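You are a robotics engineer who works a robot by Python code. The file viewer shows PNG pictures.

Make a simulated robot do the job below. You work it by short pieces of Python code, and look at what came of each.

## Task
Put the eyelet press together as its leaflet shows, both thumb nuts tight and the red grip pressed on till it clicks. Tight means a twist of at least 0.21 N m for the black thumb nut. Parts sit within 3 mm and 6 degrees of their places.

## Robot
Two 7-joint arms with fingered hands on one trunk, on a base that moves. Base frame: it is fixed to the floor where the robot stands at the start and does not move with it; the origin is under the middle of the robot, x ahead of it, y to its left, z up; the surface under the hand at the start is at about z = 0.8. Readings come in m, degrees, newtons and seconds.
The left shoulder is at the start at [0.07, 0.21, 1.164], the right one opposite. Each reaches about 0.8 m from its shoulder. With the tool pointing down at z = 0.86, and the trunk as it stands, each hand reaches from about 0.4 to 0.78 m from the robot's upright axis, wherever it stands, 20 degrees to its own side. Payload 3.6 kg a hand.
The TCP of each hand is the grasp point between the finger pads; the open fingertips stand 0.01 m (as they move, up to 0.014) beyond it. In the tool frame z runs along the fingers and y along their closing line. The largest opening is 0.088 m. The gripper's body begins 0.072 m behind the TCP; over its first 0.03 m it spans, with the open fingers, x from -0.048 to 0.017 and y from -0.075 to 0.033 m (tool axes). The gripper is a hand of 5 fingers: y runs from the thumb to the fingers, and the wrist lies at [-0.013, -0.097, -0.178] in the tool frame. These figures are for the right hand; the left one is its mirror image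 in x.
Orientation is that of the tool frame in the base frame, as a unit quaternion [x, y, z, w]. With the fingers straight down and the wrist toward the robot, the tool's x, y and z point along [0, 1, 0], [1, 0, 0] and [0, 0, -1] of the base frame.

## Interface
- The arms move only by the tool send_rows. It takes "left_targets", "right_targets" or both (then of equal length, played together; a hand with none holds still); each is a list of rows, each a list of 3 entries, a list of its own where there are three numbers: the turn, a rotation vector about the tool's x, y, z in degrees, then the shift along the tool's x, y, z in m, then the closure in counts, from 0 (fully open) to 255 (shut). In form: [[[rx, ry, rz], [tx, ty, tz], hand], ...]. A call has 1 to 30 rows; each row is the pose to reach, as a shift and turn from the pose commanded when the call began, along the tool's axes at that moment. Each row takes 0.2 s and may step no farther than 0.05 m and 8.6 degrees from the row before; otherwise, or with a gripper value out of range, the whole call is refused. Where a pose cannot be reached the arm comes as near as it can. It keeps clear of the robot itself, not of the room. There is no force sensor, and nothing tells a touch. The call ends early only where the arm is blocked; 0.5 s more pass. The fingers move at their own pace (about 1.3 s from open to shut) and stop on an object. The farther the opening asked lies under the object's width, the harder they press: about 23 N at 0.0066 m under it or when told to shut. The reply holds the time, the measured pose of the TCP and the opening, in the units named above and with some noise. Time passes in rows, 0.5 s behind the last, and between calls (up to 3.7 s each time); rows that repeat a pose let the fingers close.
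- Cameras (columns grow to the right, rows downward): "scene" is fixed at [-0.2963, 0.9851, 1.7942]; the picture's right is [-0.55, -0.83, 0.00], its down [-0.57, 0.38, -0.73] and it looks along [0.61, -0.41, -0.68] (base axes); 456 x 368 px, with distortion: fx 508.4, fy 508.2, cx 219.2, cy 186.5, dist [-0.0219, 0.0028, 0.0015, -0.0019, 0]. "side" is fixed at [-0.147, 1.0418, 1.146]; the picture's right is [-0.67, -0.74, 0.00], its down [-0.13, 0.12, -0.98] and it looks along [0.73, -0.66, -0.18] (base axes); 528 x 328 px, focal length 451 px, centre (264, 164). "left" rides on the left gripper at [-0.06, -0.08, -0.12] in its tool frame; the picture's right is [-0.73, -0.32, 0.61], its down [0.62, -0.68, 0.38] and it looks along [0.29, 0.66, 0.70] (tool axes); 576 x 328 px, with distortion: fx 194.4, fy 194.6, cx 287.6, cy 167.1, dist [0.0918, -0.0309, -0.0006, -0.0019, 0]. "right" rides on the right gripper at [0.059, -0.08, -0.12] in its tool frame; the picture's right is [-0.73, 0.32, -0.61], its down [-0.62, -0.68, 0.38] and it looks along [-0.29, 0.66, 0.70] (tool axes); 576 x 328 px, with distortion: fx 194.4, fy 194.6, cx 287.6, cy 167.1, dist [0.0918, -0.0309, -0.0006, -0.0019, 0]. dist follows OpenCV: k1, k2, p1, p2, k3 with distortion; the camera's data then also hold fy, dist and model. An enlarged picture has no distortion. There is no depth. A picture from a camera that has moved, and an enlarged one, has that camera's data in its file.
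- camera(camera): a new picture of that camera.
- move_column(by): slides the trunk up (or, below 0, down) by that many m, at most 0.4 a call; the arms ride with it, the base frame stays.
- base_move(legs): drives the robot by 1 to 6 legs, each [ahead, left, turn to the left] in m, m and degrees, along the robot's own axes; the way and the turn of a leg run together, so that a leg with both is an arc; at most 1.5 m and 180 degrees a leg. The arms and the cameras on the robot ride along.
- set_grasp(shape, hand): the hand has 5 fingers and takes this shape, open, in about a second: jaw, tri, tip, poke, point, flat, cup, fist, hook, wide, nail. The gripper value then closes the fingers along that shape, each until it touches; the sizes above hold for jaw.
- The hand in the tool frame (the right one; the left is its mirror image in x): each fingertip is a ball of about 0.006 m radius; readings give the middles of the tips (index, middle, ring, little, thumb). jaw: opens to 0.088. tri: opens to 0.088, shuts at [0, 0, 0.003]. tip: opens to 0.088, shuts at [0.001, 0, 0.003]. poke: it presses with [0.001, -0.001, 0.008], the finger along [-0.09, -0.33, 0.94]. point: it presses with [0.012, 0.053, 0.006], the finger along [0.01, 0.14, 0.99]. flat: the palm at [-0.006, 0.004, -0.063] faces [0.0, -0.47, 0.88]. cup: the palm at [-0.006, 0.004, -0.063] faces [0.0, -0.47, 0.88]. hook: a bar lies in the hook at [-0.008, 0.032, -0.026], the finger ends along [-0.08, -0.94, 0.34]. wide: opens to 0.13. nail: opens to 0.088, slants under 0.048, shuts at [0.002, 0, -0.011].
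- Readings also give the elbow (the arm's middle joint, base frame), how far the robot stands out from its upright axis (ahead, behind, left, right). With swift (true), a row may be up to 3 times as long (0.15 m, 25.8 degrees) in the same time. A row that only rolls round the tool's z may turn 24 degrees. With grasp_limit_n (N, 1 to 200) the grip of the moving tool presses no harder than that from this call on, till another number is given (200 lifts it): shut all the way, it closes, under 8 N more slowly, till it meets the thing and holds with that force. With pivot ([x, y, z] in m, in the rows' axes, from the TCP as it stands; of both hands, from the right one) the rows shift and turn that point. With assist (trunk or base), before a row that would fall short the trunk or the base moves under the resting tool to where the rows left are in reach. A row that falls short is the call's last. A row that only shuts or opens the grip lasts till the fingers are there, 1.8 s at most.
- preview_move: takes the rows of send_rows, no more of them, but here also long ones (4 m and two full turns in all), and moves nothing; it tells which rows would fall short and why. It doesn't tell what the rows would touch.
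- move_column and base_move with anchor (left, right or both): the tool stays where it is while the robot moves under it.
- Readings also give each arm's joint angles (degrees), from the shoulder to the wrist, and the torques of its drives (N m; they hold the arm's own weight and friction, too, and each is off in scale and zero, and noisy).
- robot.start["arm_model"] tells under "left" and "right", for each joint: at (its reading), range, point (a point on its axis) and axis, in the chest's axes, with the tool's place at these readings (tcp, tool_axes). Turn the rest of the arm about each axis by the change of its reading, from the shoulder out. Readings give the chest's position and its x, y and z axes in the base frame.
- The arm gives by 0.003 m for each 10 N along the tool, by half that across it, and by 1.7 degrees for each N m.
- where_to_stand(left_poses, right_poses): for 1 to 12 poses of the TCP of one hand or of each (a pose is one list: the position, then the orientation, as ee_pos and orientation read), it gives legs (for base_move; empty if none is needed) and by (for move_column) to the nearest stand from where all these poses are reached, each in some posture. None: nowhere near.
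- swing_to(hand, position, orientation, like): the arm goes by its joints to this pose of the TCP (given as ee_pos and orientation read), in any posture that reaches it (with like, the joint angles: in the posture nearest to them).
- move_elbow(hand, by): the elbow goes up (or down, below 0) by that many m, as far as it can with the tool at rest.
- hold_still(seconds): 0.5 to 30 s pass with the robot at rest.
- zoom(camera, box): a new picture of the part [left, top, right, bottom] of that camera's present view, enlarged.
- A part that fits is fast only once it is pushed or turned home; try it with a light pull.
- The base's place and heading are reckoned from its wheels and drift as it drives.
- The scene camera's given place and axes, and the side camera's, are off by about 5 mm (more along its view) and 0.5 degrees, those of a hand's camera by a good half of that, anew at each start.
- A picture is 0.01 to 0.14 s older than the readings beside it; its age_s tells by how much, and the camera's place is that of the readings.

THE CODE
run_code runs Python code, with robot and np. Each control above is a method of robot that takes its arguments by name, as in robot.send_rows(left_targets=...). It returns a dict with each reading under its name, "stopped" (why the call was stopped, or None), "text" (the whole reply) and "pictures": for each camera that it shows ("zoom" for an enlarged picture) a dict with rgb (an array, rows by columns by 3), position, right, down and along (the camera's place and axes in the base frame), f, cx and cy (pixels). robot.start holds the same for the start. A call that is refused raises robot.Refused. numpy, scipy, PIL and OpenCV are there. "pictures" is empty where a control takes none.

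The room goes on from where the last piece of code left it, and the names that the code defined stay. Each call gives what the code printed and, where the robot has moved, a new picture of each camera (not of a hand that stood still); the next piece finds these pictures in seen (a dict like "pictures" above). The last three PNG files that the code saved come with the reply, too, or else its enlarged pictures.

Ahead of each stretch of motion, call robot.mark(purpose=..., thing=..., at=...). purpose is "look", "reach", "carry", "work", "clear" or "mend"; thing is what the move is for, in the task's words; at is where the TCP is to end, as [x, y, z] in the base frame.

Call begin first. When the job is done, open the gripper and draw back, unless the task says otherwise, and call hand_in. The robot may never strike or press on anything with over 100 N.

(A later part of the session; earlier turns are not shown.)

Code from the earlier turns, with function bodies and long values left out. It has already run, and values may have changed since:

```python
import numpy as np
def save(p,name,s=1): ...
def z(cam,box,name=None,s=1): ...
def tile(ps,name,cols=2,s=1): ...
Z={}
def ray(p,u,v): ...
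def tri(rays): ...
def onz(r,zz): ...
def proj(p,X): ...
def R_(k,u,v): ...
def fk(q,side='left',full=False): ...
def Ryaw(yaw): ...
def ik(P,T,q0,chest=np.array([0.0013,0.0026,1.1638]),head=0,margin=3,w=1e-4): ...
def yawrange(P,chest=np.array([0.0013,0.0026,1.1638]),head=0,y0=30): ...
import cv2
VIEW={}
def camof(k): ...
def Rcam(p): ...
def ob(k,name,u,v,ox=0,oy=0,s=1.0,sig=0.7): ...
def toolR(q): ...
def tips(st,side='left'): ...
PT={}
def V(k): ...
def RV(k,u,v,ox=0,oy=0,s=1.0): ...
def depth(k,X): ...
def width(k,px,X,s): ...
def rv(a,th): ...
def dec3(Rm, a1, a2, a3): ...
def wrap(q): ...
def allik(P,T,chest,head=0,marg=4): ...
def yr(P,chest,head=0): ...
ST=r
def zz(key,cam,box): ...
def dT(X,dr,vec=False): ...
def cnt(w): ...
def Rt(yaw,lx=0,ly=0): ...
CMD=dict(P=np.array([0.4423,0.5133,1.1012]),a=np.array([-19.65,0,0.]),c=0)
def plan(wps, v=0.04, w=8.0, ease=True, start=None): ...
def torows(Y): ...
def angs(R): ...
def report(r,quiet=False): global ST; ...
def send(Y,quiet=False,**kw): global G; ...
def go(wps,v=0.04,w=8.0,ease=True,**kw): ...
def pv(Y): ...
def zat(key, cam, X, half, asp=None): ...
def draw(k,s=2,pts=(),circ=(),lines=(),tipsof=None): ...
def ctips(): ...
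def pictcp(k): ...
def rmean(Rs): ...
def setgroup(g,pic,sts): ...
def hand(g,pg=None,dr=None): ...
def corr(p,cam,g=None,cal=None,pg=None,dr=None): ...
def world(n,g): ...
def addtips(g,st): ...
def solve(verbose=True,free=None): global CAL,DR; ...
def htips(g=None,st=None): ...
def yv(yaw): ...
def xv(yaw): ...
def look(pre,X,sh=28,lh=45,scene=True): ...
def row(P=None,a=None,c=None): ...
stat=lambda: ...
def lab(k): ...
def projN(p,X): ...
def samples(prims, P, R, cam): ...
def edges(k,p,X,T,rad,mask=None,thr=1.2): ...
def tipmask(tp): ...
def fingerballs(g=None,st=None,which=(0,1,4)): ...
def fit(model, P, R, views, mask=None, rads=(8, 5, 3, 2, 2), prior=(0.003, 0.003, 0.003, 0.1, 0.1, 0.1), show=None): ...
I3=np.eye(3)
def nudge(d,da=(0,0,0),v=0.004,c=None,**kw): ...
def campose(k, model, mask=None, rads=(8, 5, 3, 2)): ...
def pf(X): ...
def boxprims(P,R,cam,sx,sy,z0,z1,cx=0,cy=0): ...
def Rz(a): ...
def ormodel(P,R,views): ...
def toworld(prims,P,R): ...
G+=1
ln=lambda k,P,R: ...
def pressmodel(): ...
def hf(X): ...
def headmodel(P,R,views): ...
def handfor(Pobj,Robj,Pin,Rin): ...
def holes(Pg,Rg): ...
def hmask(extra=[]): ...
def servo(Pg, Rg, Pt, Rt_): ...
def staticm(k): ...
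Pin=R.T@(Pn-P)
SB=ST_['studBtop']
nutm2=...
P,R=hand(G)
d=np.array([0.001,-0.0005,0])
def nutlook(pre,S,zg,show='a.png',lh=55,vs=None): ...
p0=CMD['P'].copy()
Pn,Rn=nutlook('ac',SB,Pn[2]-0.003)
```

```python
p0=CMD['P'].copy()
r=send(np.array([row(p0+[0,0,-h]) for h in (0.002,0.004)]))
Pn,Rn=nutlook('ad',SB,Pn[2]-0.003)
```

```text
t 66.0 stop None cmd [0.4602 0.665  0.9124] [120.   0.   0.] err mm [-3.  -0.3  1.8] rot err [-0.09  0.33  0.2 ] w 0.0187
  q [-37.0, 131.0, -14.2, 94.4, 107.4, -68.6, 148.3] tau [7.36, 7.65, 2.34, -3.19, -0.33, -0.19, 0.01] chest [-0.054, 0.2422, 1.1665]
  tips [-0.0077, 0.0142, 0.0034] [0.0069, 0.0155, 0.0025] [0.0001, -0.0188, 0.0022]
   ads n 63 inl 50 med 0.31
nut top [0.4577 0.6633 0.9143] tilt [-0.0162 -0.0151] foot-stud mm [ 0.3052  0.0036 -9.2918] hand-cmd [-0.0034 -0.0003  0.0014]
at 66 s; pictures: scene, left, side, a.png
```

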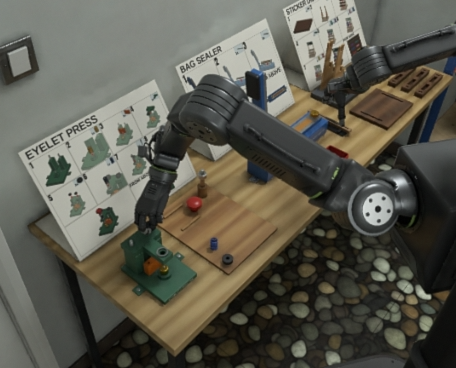

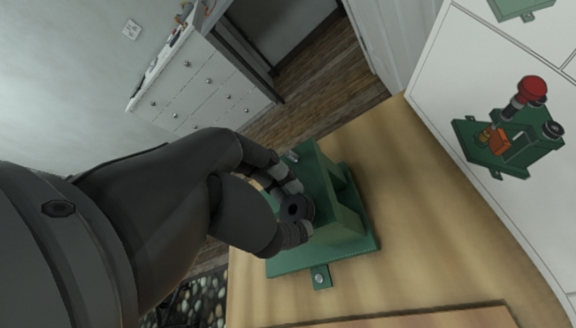

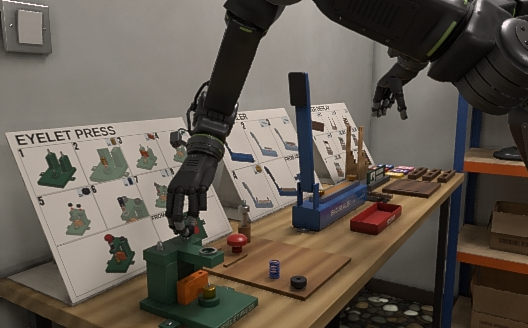

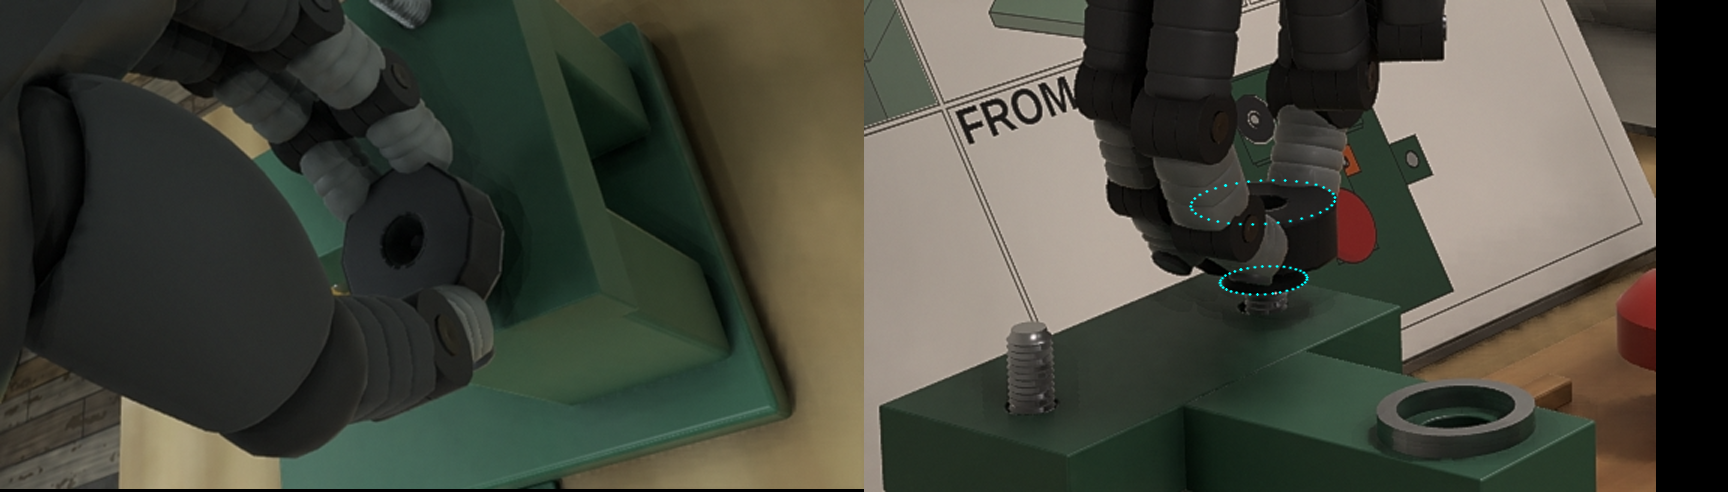

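```python
PinN=np.array([0.0007,-0.001,0]); Bn=np.array([-0.0022,-0.0005,0])
def nutcmd(S,yaw,zc): return np.r_[(S-Rt(yaw)@PinN-Bn)[:2],zc]
def stroke(S,ya,yb,za,zb,c=255,step=12):
    n=int(np.ceil(abs(yb-ya)/step))+1; sp=np.ones(n); sp[0]=sp[-1]=0.5; s=np.cumsum(sp)/sp.sum()
    return np.array([row(nutcmd(S,ya+(yb-ya)*t,za+(zb-za)*t),[ya+(yb-ya)*t],c) for t in s])
robot.mark(purpose="work",thing="thumb nut",at=[SB[0],SB[1],0.909])
z0=CMD['P'][2]
Y=np.vstack([row(CMD['P']-[0,0,0.0008]),stroke(SB,120,-60,z0-0.0008,z0-0.0016)])
try: r=send(Y)
except robot.Refused as e: print('refused',e)
else:
    Pn,Rn=nutlook('ae',SB,Pn[2]-0.001); print([l for l in ST['text'].split('\n') if 'allow' in l])
```

```text
t 69.9 stop None cmd [0.4597 0.6628 0.9108] [-60.   0.   0.] err mm [-3.4 -1.5  1.9] rot err [0.11 0.03 0.45] w 0.0178
  q [7.9, 111.4, -52.2, 84.4, -9.9, 49.0, 79.5] tau [2.47, 12.29, 3.63, -2.3, 0.07, 0.08, -0.04] chest [-0.0556, 0.2428, 1.1635]
  tips [-0.0072, 0.0129, 0.0024] [0.0069, 0.0155, 0.0025] [0.0001, -0.0167, 0.0021]
   aes n 61 inl 48 med 0.37
nut top [0.4576 0.6633 0.9137] tilt [-0.0293 -0.0194] foot-stud mm [ 0.4631  0.1293 -9.9485] hand-cmd [-0.003  -0.0016  0.0008]
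["left joints allow a turn about the tool's z of: [30.0, -230.0]"]
at 70 s; pictures: scene, left, side, a.png
```

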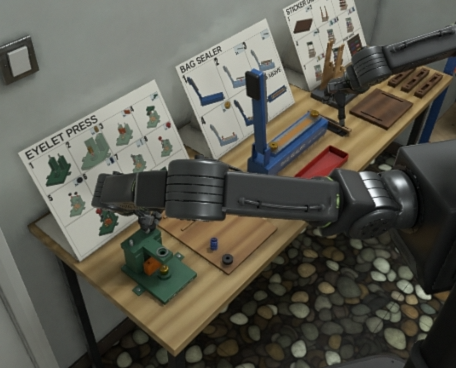

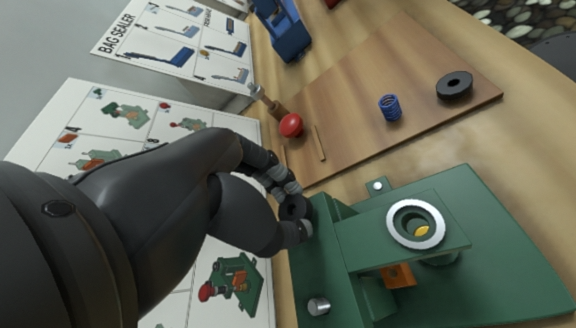

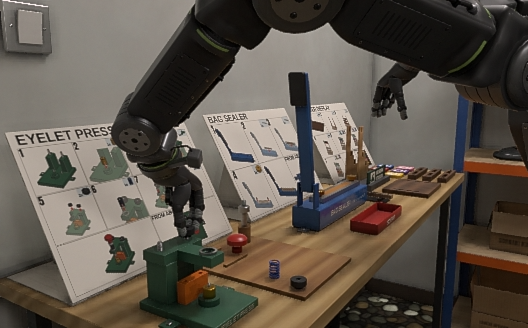

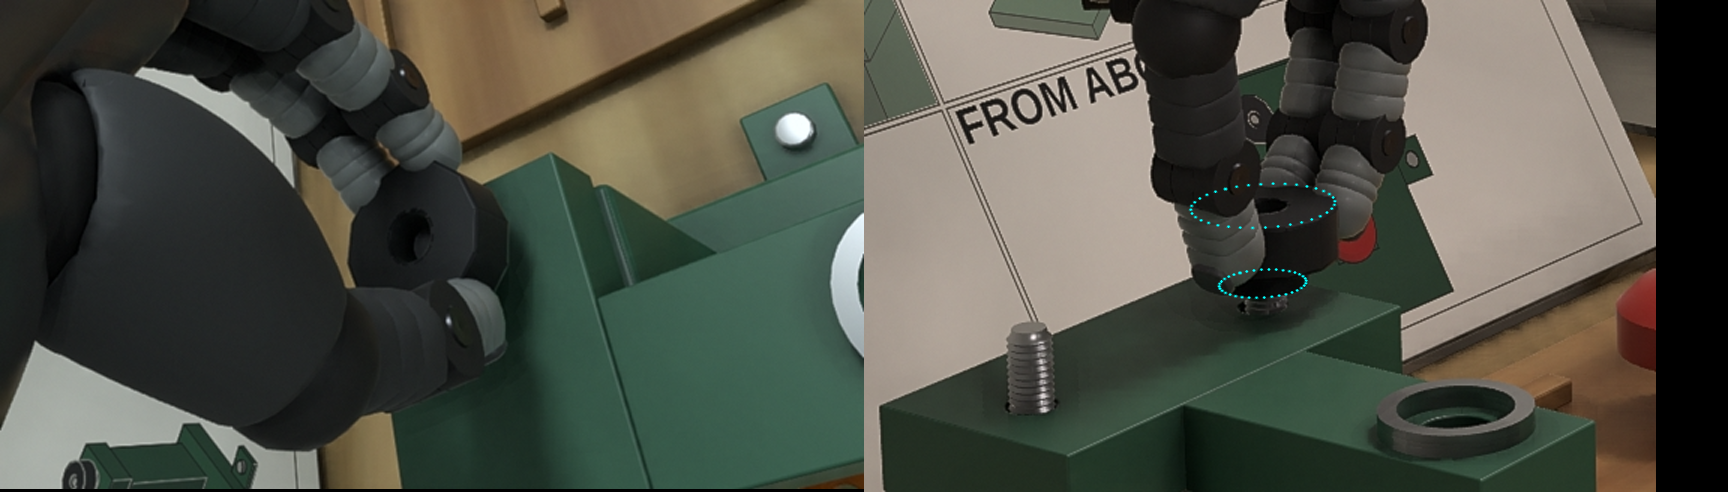

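```python
CO=cnt(0.040); PITCH=0.00125
def cycle(S,top,ya=140,yb=-75,limit=15,back=21,fwd=15,quiet=False):
    zc=top-0.003; zb=zc-PITCH*(ya-yb)/360
    Y=np.vstack([row(c=CO),stroke(S,CMD['a'][0],ya,CMD['P'][2],zc,CO,back)]); Y=np.vstack([Y,row(Y[-1,:3],[ya],255)])
    Y2=stroke(S,ya,yb,zc,zb,255,fwd)
    if len(Y)+len(Y2)<=30: return send(np.vstack([Y,Y2]),grasp_limit_n=limit,quiet=quiet)
    send(Y,grasp_limit_n=limit,quiet=True); return send(Y2,quiet=quiet)
r=cycle(SB,Pn[2])
Pn,Rn=nutlook('af',SB,Pn[2]-0.0007); print([l for l in ST['text'].split('\n') if 'allow' in l])
```

```text
t 78.6 stop None cmd [0.4594 0.6628 0.9099] [-75.   0.   0.] err mm [-1.5 -0.3  0.1] rot err [ 0.14 -0.21  0.3 ] w 0.0186
  q [8.1, 105.5, -45.6, 77.1, -20.8, 62.1, 75.1] tau [2.56, 12.79, 3.5, -1.0, 0.28, 1.1, 0.16] chest [-0.0548, 0.2424, 1.164]
  tips [-0.0061, 0.0135, 0.0035] [0.0068, 0.0146, 0.0034] [-0.0005, -0.0178, 0.0019]
   afs n 91 inl 77 med 0.28
nut top [0.4578 0.6633 0.9128] tilt [-0.0138 -0.0092] foot-stud mm [  0.3647  -0.0966 -10.7938] hand-cmd [-0.0019 -0.0007  0.0001]
["left joints allow a turn about the tool's z of: [20.0, -250.0]"]
at 79 s; pictures: scene, left, side, a.png
```

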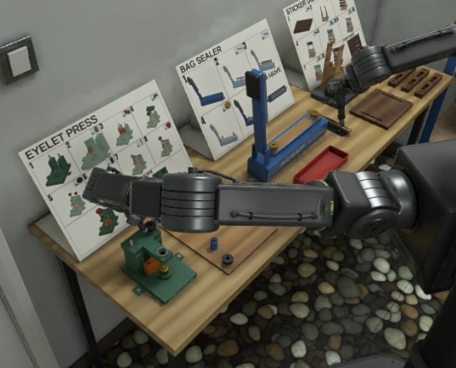

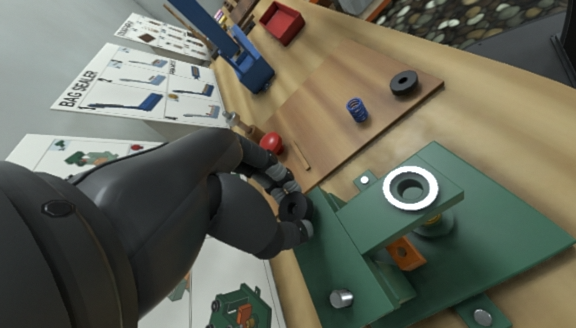

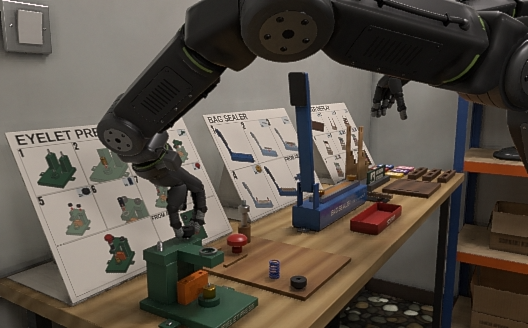

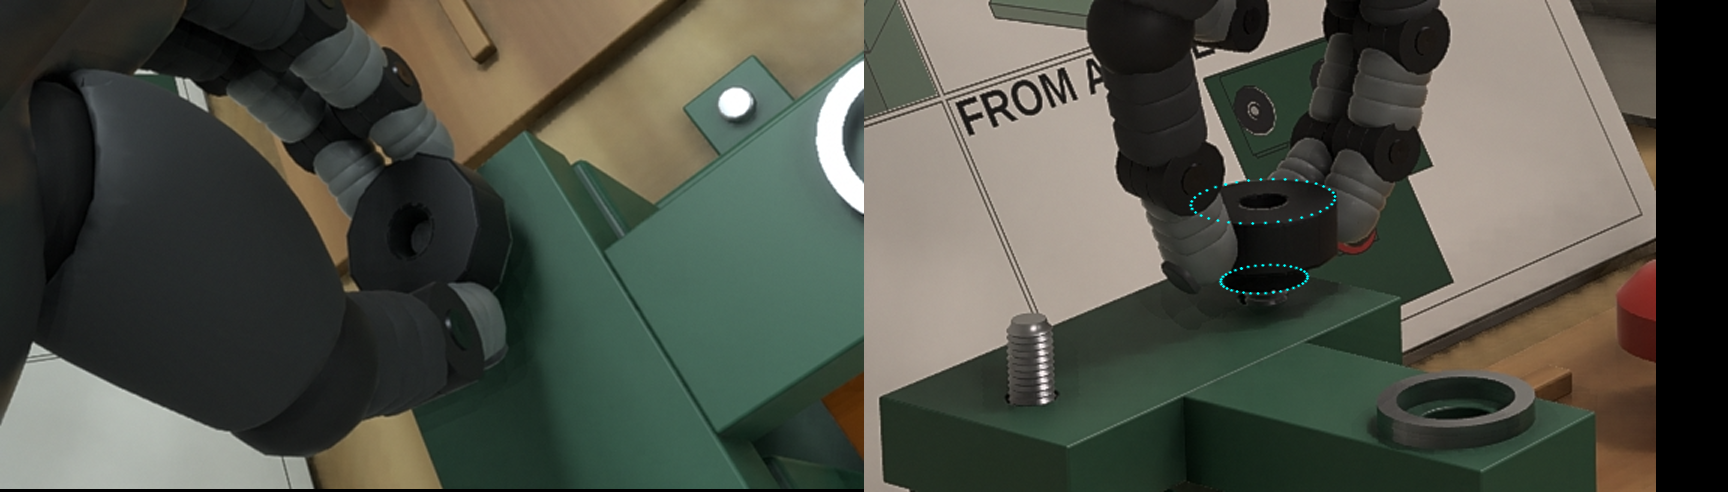

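```python
for i in range(3):
    r=cycle(SB,Pn[2]); Pn,Rn=nutlook('ag%d'%i,SB,Pn[2]-0.0007)
    if Pn[2]<0.9101: break
```

```text
t 87.2 stop None cmd [0.4594 0.6628 0.9091] [-75.   0.   0.] err mm [-4.3 -0.8 -1.2] rot err [ 0.27 -0.31  0.3 ] w 0.0175
  q [6.4, 105.9, -45.0, 77.2, -19.7, 61.8, 74.5] tau [4.3, 13.57, 5.72, -1.41, 1.06, 0.34, 0.12] chest [-0.0541, 0.244, 1.1634]
  tips [-0.0085, 0.0134, 0.0033] [0.0076, 0.0148, 0.0037] [-0.0005, -0.0176, 0.0015]
   ag0s n 85 inl 74 med 0.28
nut top [0.4577 0.6633 0.9121] tilt [-0.0059 -0.0031] foot-stud mm [  0.1211  -0.1511 -11.5199] hand-cmd [-0.004  -0.0008 -0.0004]
t 96.2 stop None cmd [0.4594 0.6628 0.9084] [-75.   0.   0.] err mm [-4.4 -0.2  0.3] rot err [ 0.39 -0.3   0.3 ] w 0.0192
  q [6.5, 105.7, -45.0, 77.1, -20.0, 61.7, 74.6] tau [4.33, 13.18, 5.86, -2.22, 0.77, -0.36, -0.15] chest [-0.0563, 0.2412, 1.1641]
  tips [-0.007, 0.0125, 0.0027] [0.0076, 0.0148, 0.0037] [-0.0005, -0.0176, 0.0015]
   ag1s n 83 inl 71 med 0.27
nut top [0.4578 0.6633 0.9114] tilt [-0.0055 -0.0105] foot-stud mm [  0.2214  -0.0235 -12.2778] hand-cmd [-0.0045 -0.0005 -0.0003]
t 104.9 stop None cmd [0.4594 0.6628 0.9076] [-75.   0.   0.] err mm [-1.  -0.1  1. ] rot err [ 0.47 -0.05  0.41] w 0.0172
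  q [7.7, 105.1, -45.3, 76.9, -21.3, 61.8, 75.2] tau [3.05, 12.62, 4.42, -0.91, 0.54, 0.74, 0.06] chest [-0.0544, 0.2434, 1.1656]
  tips [-0.0063, 0.0143, 0.0035] [0.0074, 0.0139, 0.003] [-0.0007, -0.0175, 0.0014]
   ag2s n 91 inl 77 med 0.27
nut top [0.4578 0.6632 0.9106] tilt [-0.0071 -0.0069] foot-stud mm [  0.2915  -0.1572 -13.0103] hand-cmd [-0.0017 -0.0004  0.0002]
at 105 s; pictures: scene, side, a.png
```

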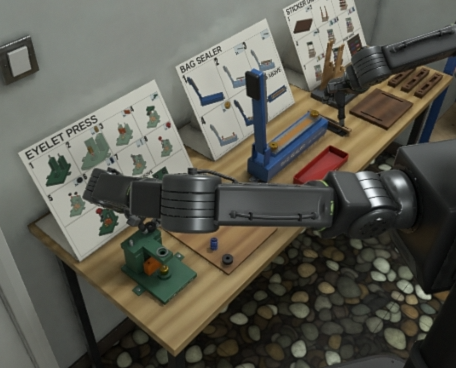

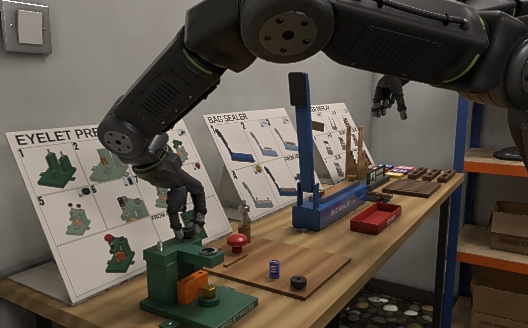

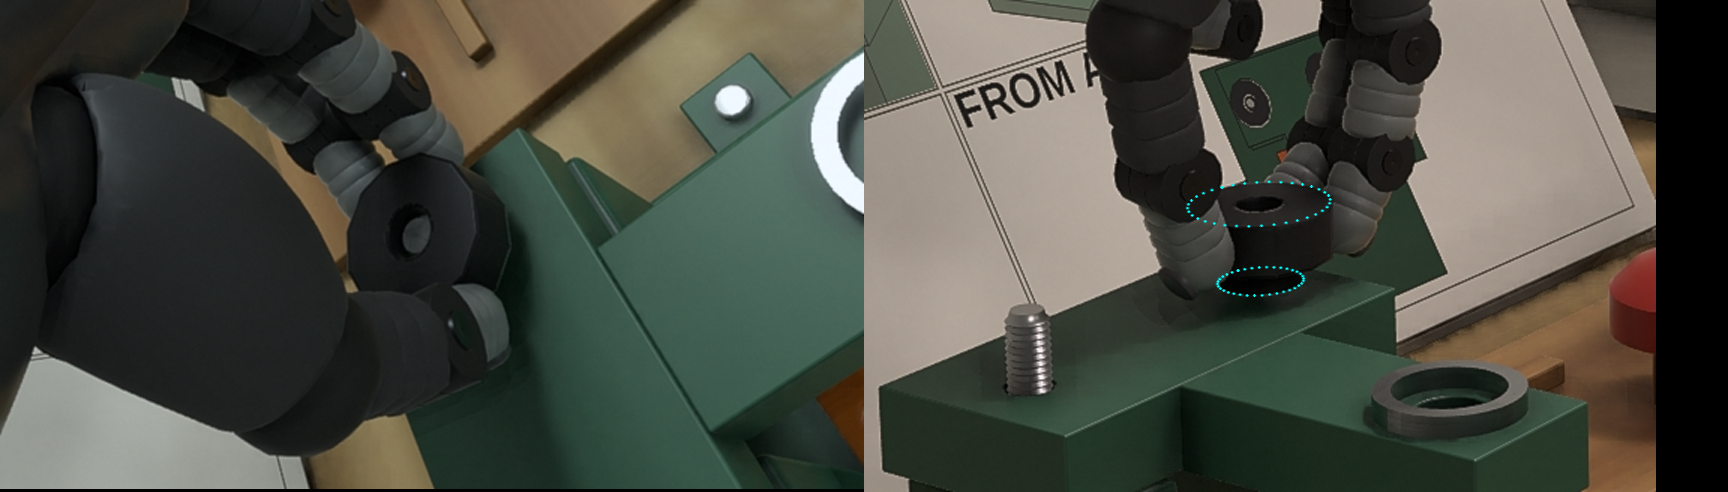

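```python
r=cycle(SB,Pn[2]); Pn,Rn=nutlook('ah',SB,Pn[2]-0.0007)
def crop(k,X,half,S=6):
    uv=proj(V(k),X); im=cv2.resize(np.asarray(Z[k]['rgb']),None,fx=S,fy=S,interpolation=cv2.INTER_CUBIC)
    im=cv2.getRectSubPix(im,(int(2*half*S),int(2*half*S)),(float(uv[0]*S),float(uv[1]*S)))
    return (255*(im/255.)**0.55).astype('uint8')
tile([crop('ag2s',np.r_[SB[:2],0.9],60,5),crop('ahs',np.r_[SB[:2],0.9],60,5)],'b.png',2)
```

```text
t 113.9 stop None cmd [0.4594 0.6628 0.9069] [-75.   0.   0.] err mm [-3.4 -0.6  0.7] rot err [ 0.13 -0.1   0.3 ] w 0.0175
  q [6.7, 105.6, -45.2, 77.1, -19.9, 61.7, 74.4] tau [4.36, 13.53, 6.07, -2.02, 0.81, 0.04, -0.08] chest [-0.0546, 0.2426, 1.1632]
  tips [-0.0076, 0.012, 0.003] [0.0083, 0.0151, 0.0031] [-0.0012, -0.0171, 0.0027]
   ahs n 74 inl 61 med 0.34
nut top [0.4577 0.6633 0.91  ] tilt [-0.0001 -0.0071] foot-stud mm [  0.0815  -0.0607 -13.6633] hand-cmd [-0.0034 -0.001  -0.0002]
at 114 s; pictures: scene, side, a.png, b.png
```

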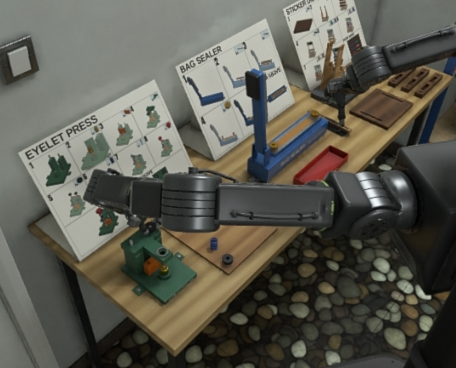

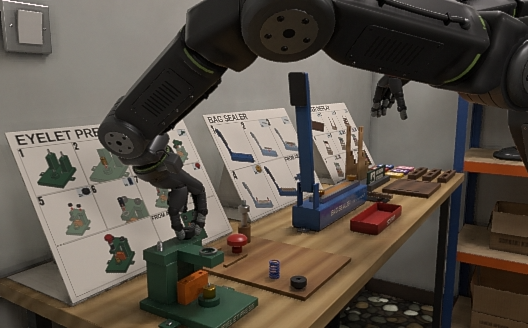

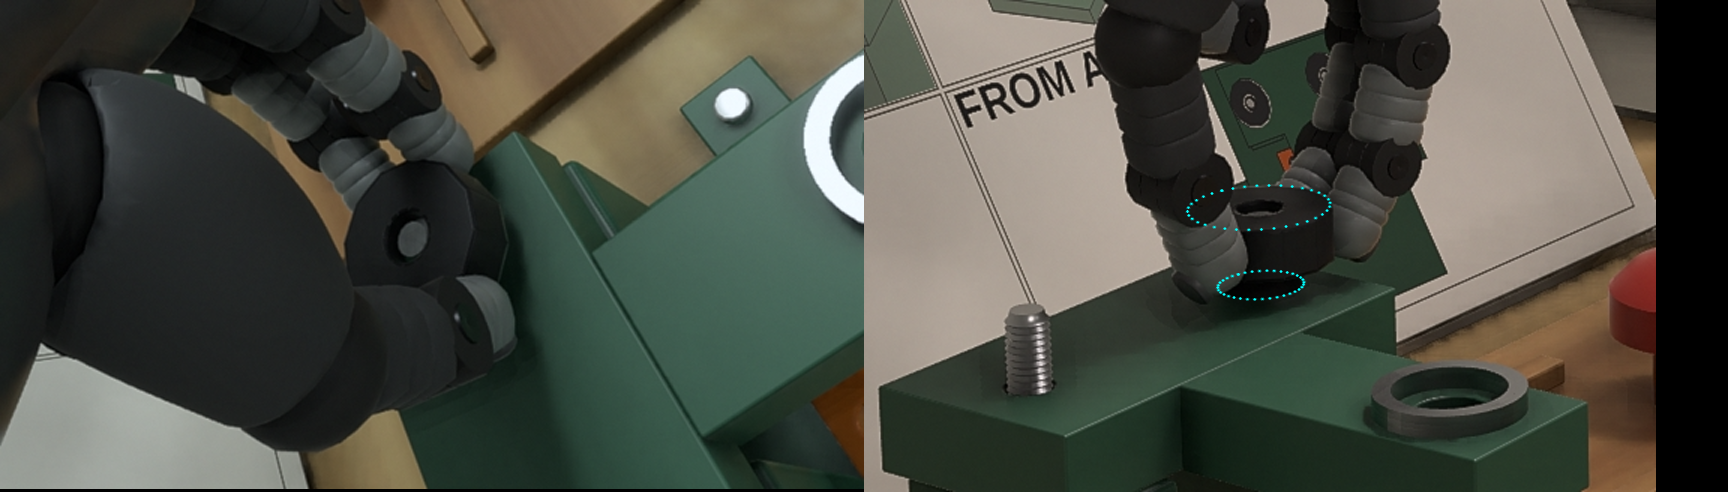

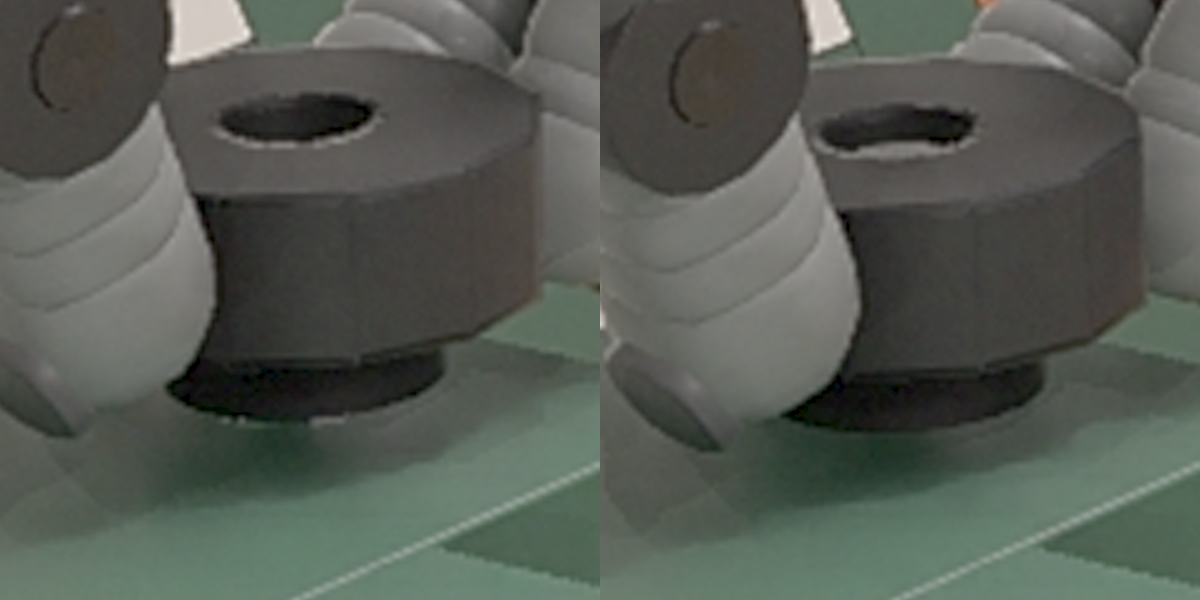

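```python
def polym(ph,k=None):
    th=np.radians(ph+30*np.arange(13)); o=[]
    for rad,zz_ in ((0.0136,0),(0.0139,-0.0107)):
        vx=np.c_[rad*np.cos(th),rad*np.sin(th),np.full(13,zz_)]
        for i in range(12):
            if zz_<0:
                mid=(vx[i]+vx[i+1])/2; c=V(k)['position']-Pn
                if (c[:2]-mid[:2])@mid[:2]<=0: continue
            o.append(('line',vx[i],vx[i+1]))
    return o
def nutcrops(keys,S,top,name):
    ims=[]
    for k in keys:
        half=75 if camof(k)=='left' else 60
        ims.append(cv2.resize(crop(k,np.r_[S[:2],top-0.006],half,4),(480,480),interpolation=cv2.INTER_AREA))
    tile(ims,name,min(4,len(keys)))
top=Pn[2]; zc=top-0.003
Y=np.vstack([row(c=CO),stroke(SB,CMD['a'][0],140,CMD['P'][2],zc,CO,21)]); Y=np.vstack([Y,row(Y[-1,:3],[140],255)])
r=send(Y,grasp_limit_n=200); look('ai',np.r_[SB[:2],top-0.008],sh=28,lh=55,scene=False)
r=send(stroke(SB,140,10,zc,zc-0.0004,255,13)); Pn,Rn=nutlook('aj',SB,top-0.0004,show='b.png')
nutcrops(['ail','ajl','ais','ajs'],SB,top,'a.png')
```

```text
t 119.4 stop None cmd [0.4595 0.6652 0.907 ] [140.   0.   0.] err mm [-1.5 -0.5  0.5] rot err [-0.46  0.17  0.2 ] w 0.017
  q [-44.8, 132.7, -12.5, 84.3, 123.5, -73.3, 153.8] tau [9.59, 8.07, 1.59, -2.8, -0.11, -0.5, -0.02] chest [-0.0546, 0.2416, 1.1648]
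  tips [-0.0068, 0.014, 0.0046] [0.0069, 0.0152, 0.0036] [-0.0012, -0.0171, 0.0027]
t 122.3 stop None cmd [0.4609 0.6635 0.9066] [10.  0.  0.] err mm [-2.5 -2.3  0.7] rot err [0.15 0.18 0.18] w 0.0151
  q [-0.9, 125.4, -53.4, 113.3, 17.4, -11.3, 117.4] tau [4.66, 13.65, 2.81, -4.12, -0.26, -0.8, -0.11] chest [-0.0545, 0.2412, 1.1641]
  tips [-0.007, 0.0129, 0.0031] [0.0075, 0.0144, 0.0028] [0.0002, -0.0166, 0.002]
   ajs n 93 inl 84 med 0.44
nut top [0.4578 0.6632 0.9094] tilt [-0.0113 -0.0034] foot-stud mm [  0.3441  -0.2055 -14.2376] hand-cmd [-0.0025 -0.0024  0.0006]
at 122 s; pictures: scene, left, side, b.png, a.png
```

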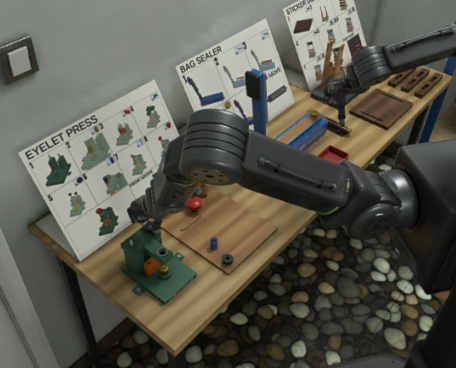

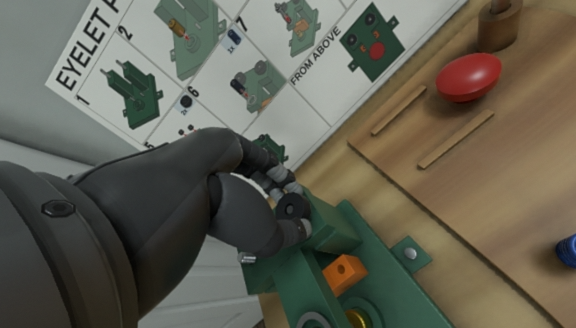

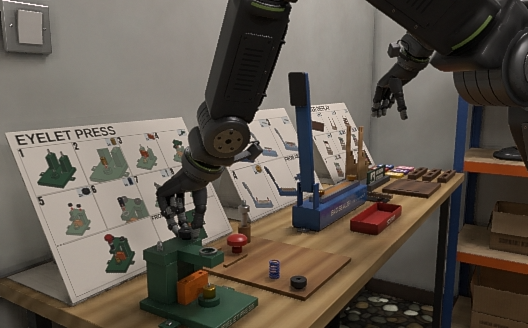

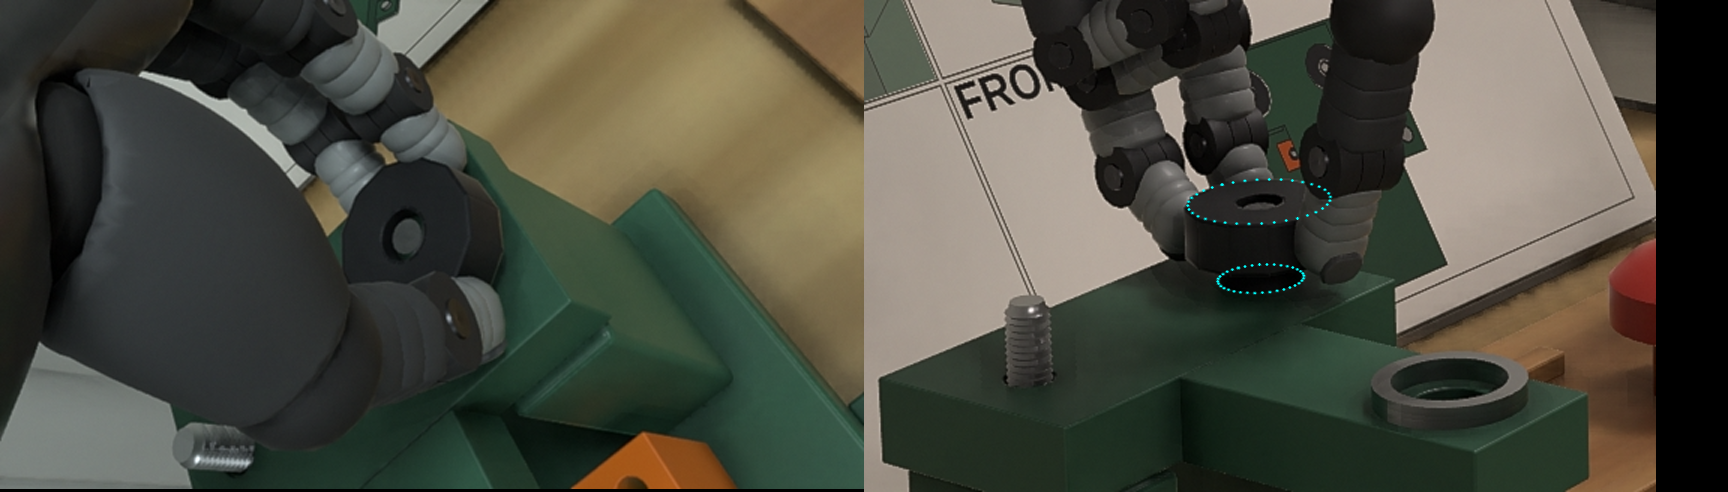

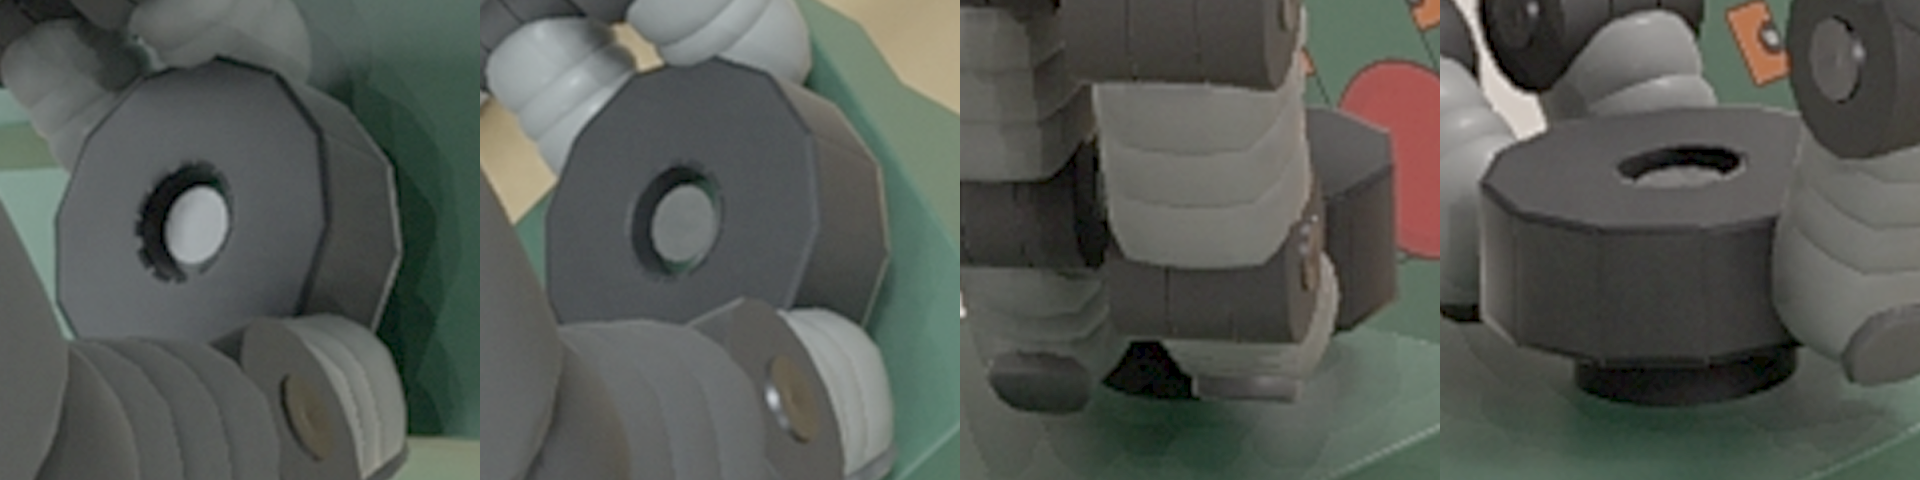

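```python
import io,contextlib
def phase(k,S,top):
    global Pn
    g=VIEW[k][1]; best=None; Pn=np.r_[S[:2],top]; p=V(k)
    P,R=hand(g); yaw=np.degrees(np.arctan2(R[1,1],R[0,1]))
    mask=lambda k,p,X,uv:((X-Pn)@R[:,1]>-0.009)&((X-Pn)@R[:,1]<0.011)
    with contextlib.redirect_stdout(io.StringIO()):
        P1,_=fit([('circ',(0,0,0),0.0133,'all'),('circ',(0,0,0),0.0046,'all')],Pn,I3,[k],None,rads=(12,8,5,3),prior=(.002,.002,.0003,1e-5,1e-5,1e-5))
        for ph in (0,7.5,15,22.5):
            m_=polym(ph,k); P2,R2=fit(m_,P1,I3,[k],mask,rads=(3,2,2),prior=(.0005,.0005,.0003,1e-5,1e-5,.2))
            X,T=samples(m_,P2,R2,p['position']); e,n,ok=edges(k,p,X,T,2,mask); res=((projN(p,X)-e)*n).sum(1); sc=np.exp(-res[ok]**2/0.5).sum()
            a=(ph+np.degrees(np.arctan2(R2[1,0],R2[0,0])))
            if best is None or sc>best[0]: best=(sc,a%30,(a-yaw)%30)
    return np.round(best,1)
print('score, world phase, phase in hand'); print(phase('ail',SB,0.910),phase('ajl',SB,0.9094))
zc=CMD['P'][2]
r=send(stroke(SB,10,-30,zc,zc-0.0001,255,10)); Pn,Rn=nutlook('ak',SB,0.9093,show='b.png'); print(phase('akl',SB,0.9093))
nutcrops(['ajl','akl','ajs','aks'],SB,0.9093,'a.png')
import os; os.remove('b.png')
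```

```text
score, world phase, phase in hand
[24.1 14.5 24.7] [17.4 21.2 11.3]
t 123.8 stop None cmd [0.4603 0.6629 0.9065] [-30.   0.   0.] err mm [-3.1 -1.3  0.6] rot err [ 0.41 -0.03 -0.  ] w 0.0146
  q [10.5, 117.9, -59.7, 99.0, -0.3, 21.8, 95.7] tau [3.96, 13.98, 6.04, -4.7, 0.3, -0.73, -0.11] chest [-0.0557, 0.2419, 1.1647]
  tips [-0.0076, 0.0119, 0.0029] [0.0075, 0.0144, 0.0028] [0.0002, -0.0177, 0.0016]
   aks n 46 inl 35 med 0.64
nut top [0.4575 0.6634 0.9095] tilt [0.0062 0.0143] foot-stud mm [ -0.1837  -0.2986 -14.0929] hand-cmd [-0.0039 -0.0018  0.0003]
[18.3 17.8 17.8]
at 124 s; pictures: scene, left, side, a.png
```

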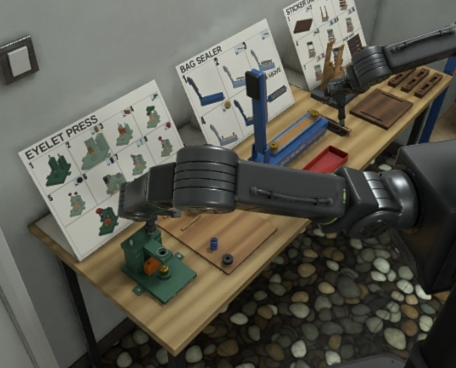

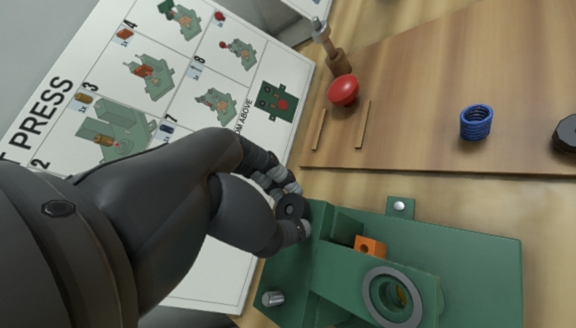

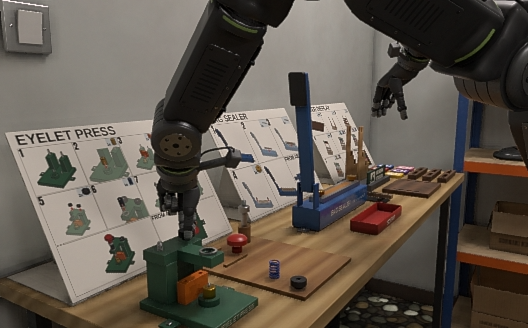

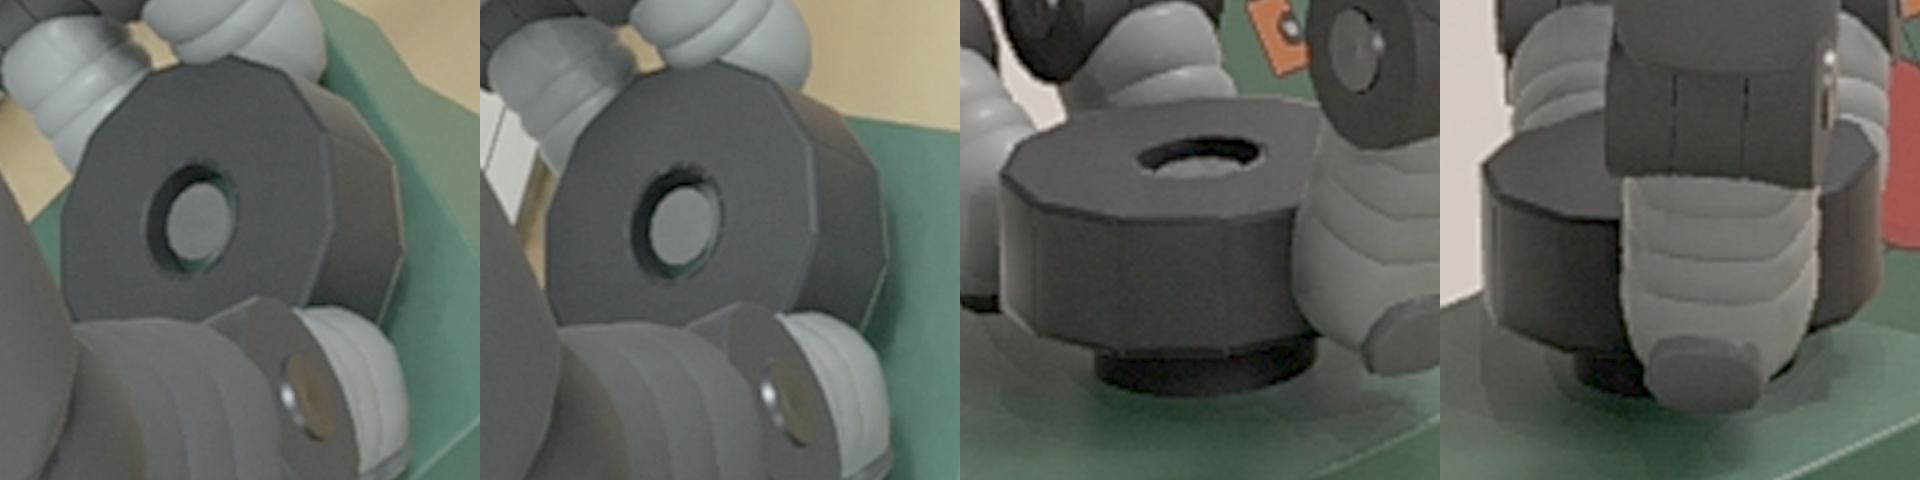

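```python
zc=CMD['P'][2]
r=send(stroke(SB,-30,-75,zc,zc-0.0001,255,10)); Pn,Rn=nutlook('al',SB,0.9092,show='b.png')
nutcrops(['akl','all','ahs','als'],SB,0.9093,'a.png'); os.remove('b.png')
```

```text
t 125.4 stop None cmd [0.4594 0.6628 0.9064] [-75.   0.   0.] err mm [-3.7  0.4  0. ] rot err [-0.08 -0.24  0.18] w 0.0146
  q [8.8, 104.5, -46.2, 76.5, -21.4, 62.2, 75.2] tau [5.19, 13.91, 6.86, -3.23, 0.86, -1.01, -0.29] chest [-0.0562, 0.2422, 1.1645]
  tips [-0.0076, 0.0119, 0.0029] [0.0075, 0.0144, 0.0028] [0.0002, -0.0177, 0.0016]
   als n 82 inl 61 med 0.45
nut top [0.4578 0.6633 0.9092] tilt [-0.0092 -0.0098] foot-stud mm [  0.2939  -0.0953 -14.4898] hand-cmd [-0.0036 -0.0003 -0.0007]
at 125 s; pictures: scene, left, side, a.png
```

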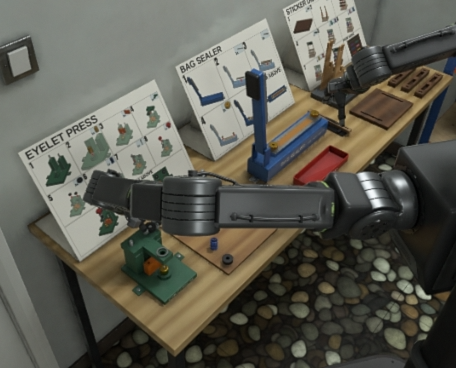

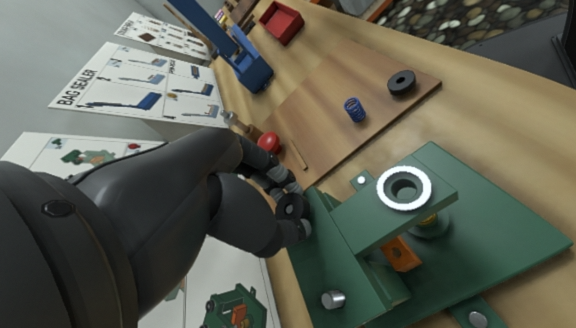

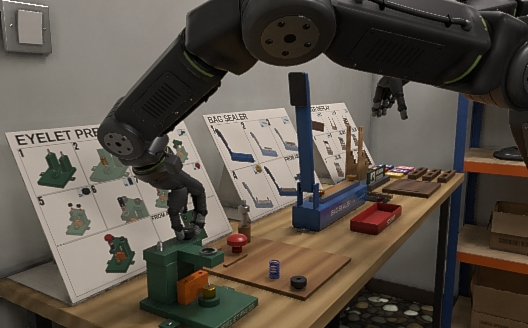

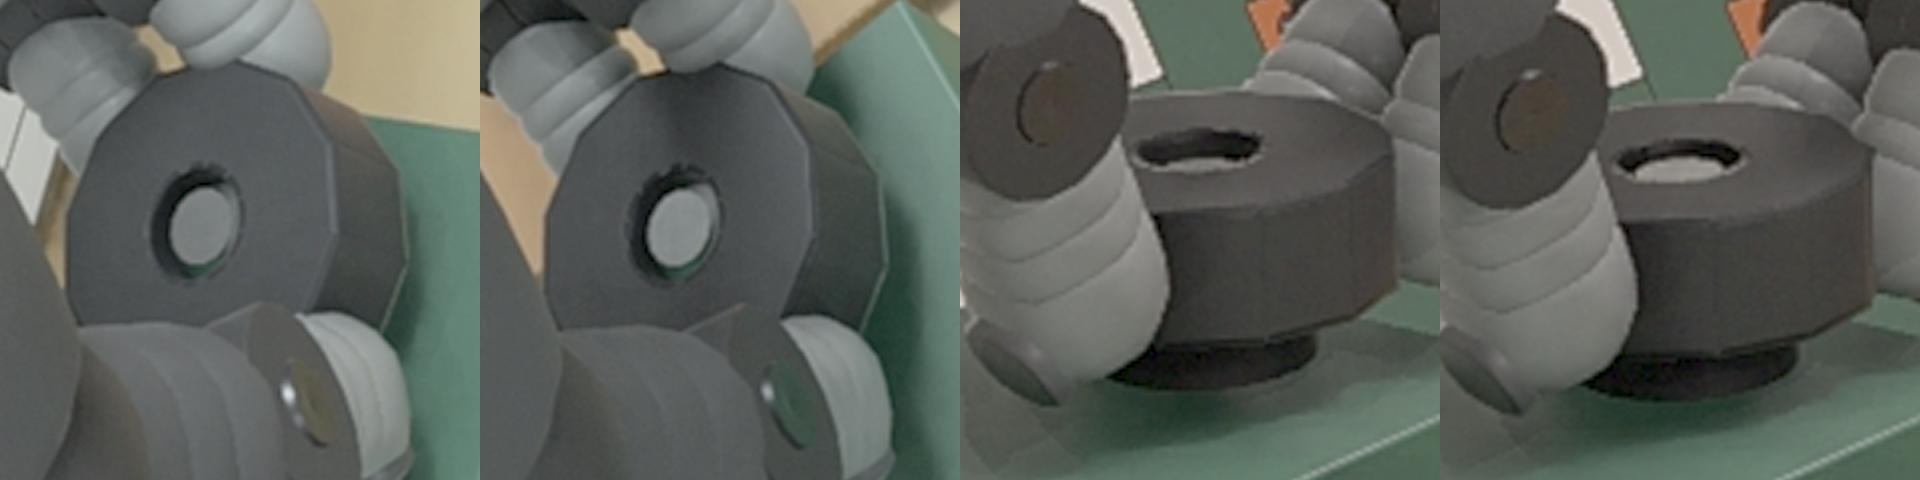

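```python
PinN=np.array([0.001,-0.0008,0]); zc=0.9064
Y=np.vstack([row(c=CO),stroke(SB,CMD['a'][0],80,CMD['P'][2],zc,CO,21)]); Y=np.vstack([Y,row(Y[-1,:3],[80],255)])
r=send(Y,grasp_limit_n=200); look('am',np.r_[SB[:2],0.901],sh=28,lh=55,scene=False)
r=send(stroke(SB,80,30,zc,zc,255,8)); Pn,Rn=nutlook('an',SB,0.9091,show='b.png')
nutcrops(['aml','anl','ams','ans'],SB,0.9093,'a.png'); os.remove('b.png')
```

```text
t 130.7 stop None cmd [0.461  0.6646 0.9064] [80.  0.  0.] err mm [-3.4 -0.8  1.3] rot err [ 0.01  0.11 -0.02] w 0.0176
  q [-25.4, 130.3, -25.1, 110.8, 76.2, -52.5, 138.4] tau [7.45, 9.86, 3.64, -1.96, -0.16, 0.12, 0.02] chest [-0.0539, 0.2433, 1.1633]
  tips [-0.0065, 0.0152, 0.0034] [0.0075, 0.0144, 0.0028] [0.0002, -0.0175, 0.0014]
t 132.9 stop None cmd [0.461  0.6635 0.9064] [30.  0.  0.] err mm [-2.9 -0.   1.6] rot err [0.27 0.24 0.1 ] w 0.0177
  q [-8.3, 127.9, -46.0, 116.8, 34.4, -25.5, 122.9] tau [5.71, 11.67, 4.88, -2.23, -0.44, 0.28, 0.01] chest [-0.0537, 0.2446, 1.1643]
  tips [-0.0062, 0.014, 0.0024] [0.0086, 0.0135, 0.0029] [-0.0032, -0.0155, 0.0017]
   ans n 74 inl 66 med 0.31
nut top [0.4692 0.6562 0.9045] tilt [-0.0037  0.0051] foot-stud mm [ 11.6628  -7.3876 -19.1267] hand-cmd [-0.0025 -0.      0.0005]
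at 133 s; pictures: scene, left, side, a.png
```

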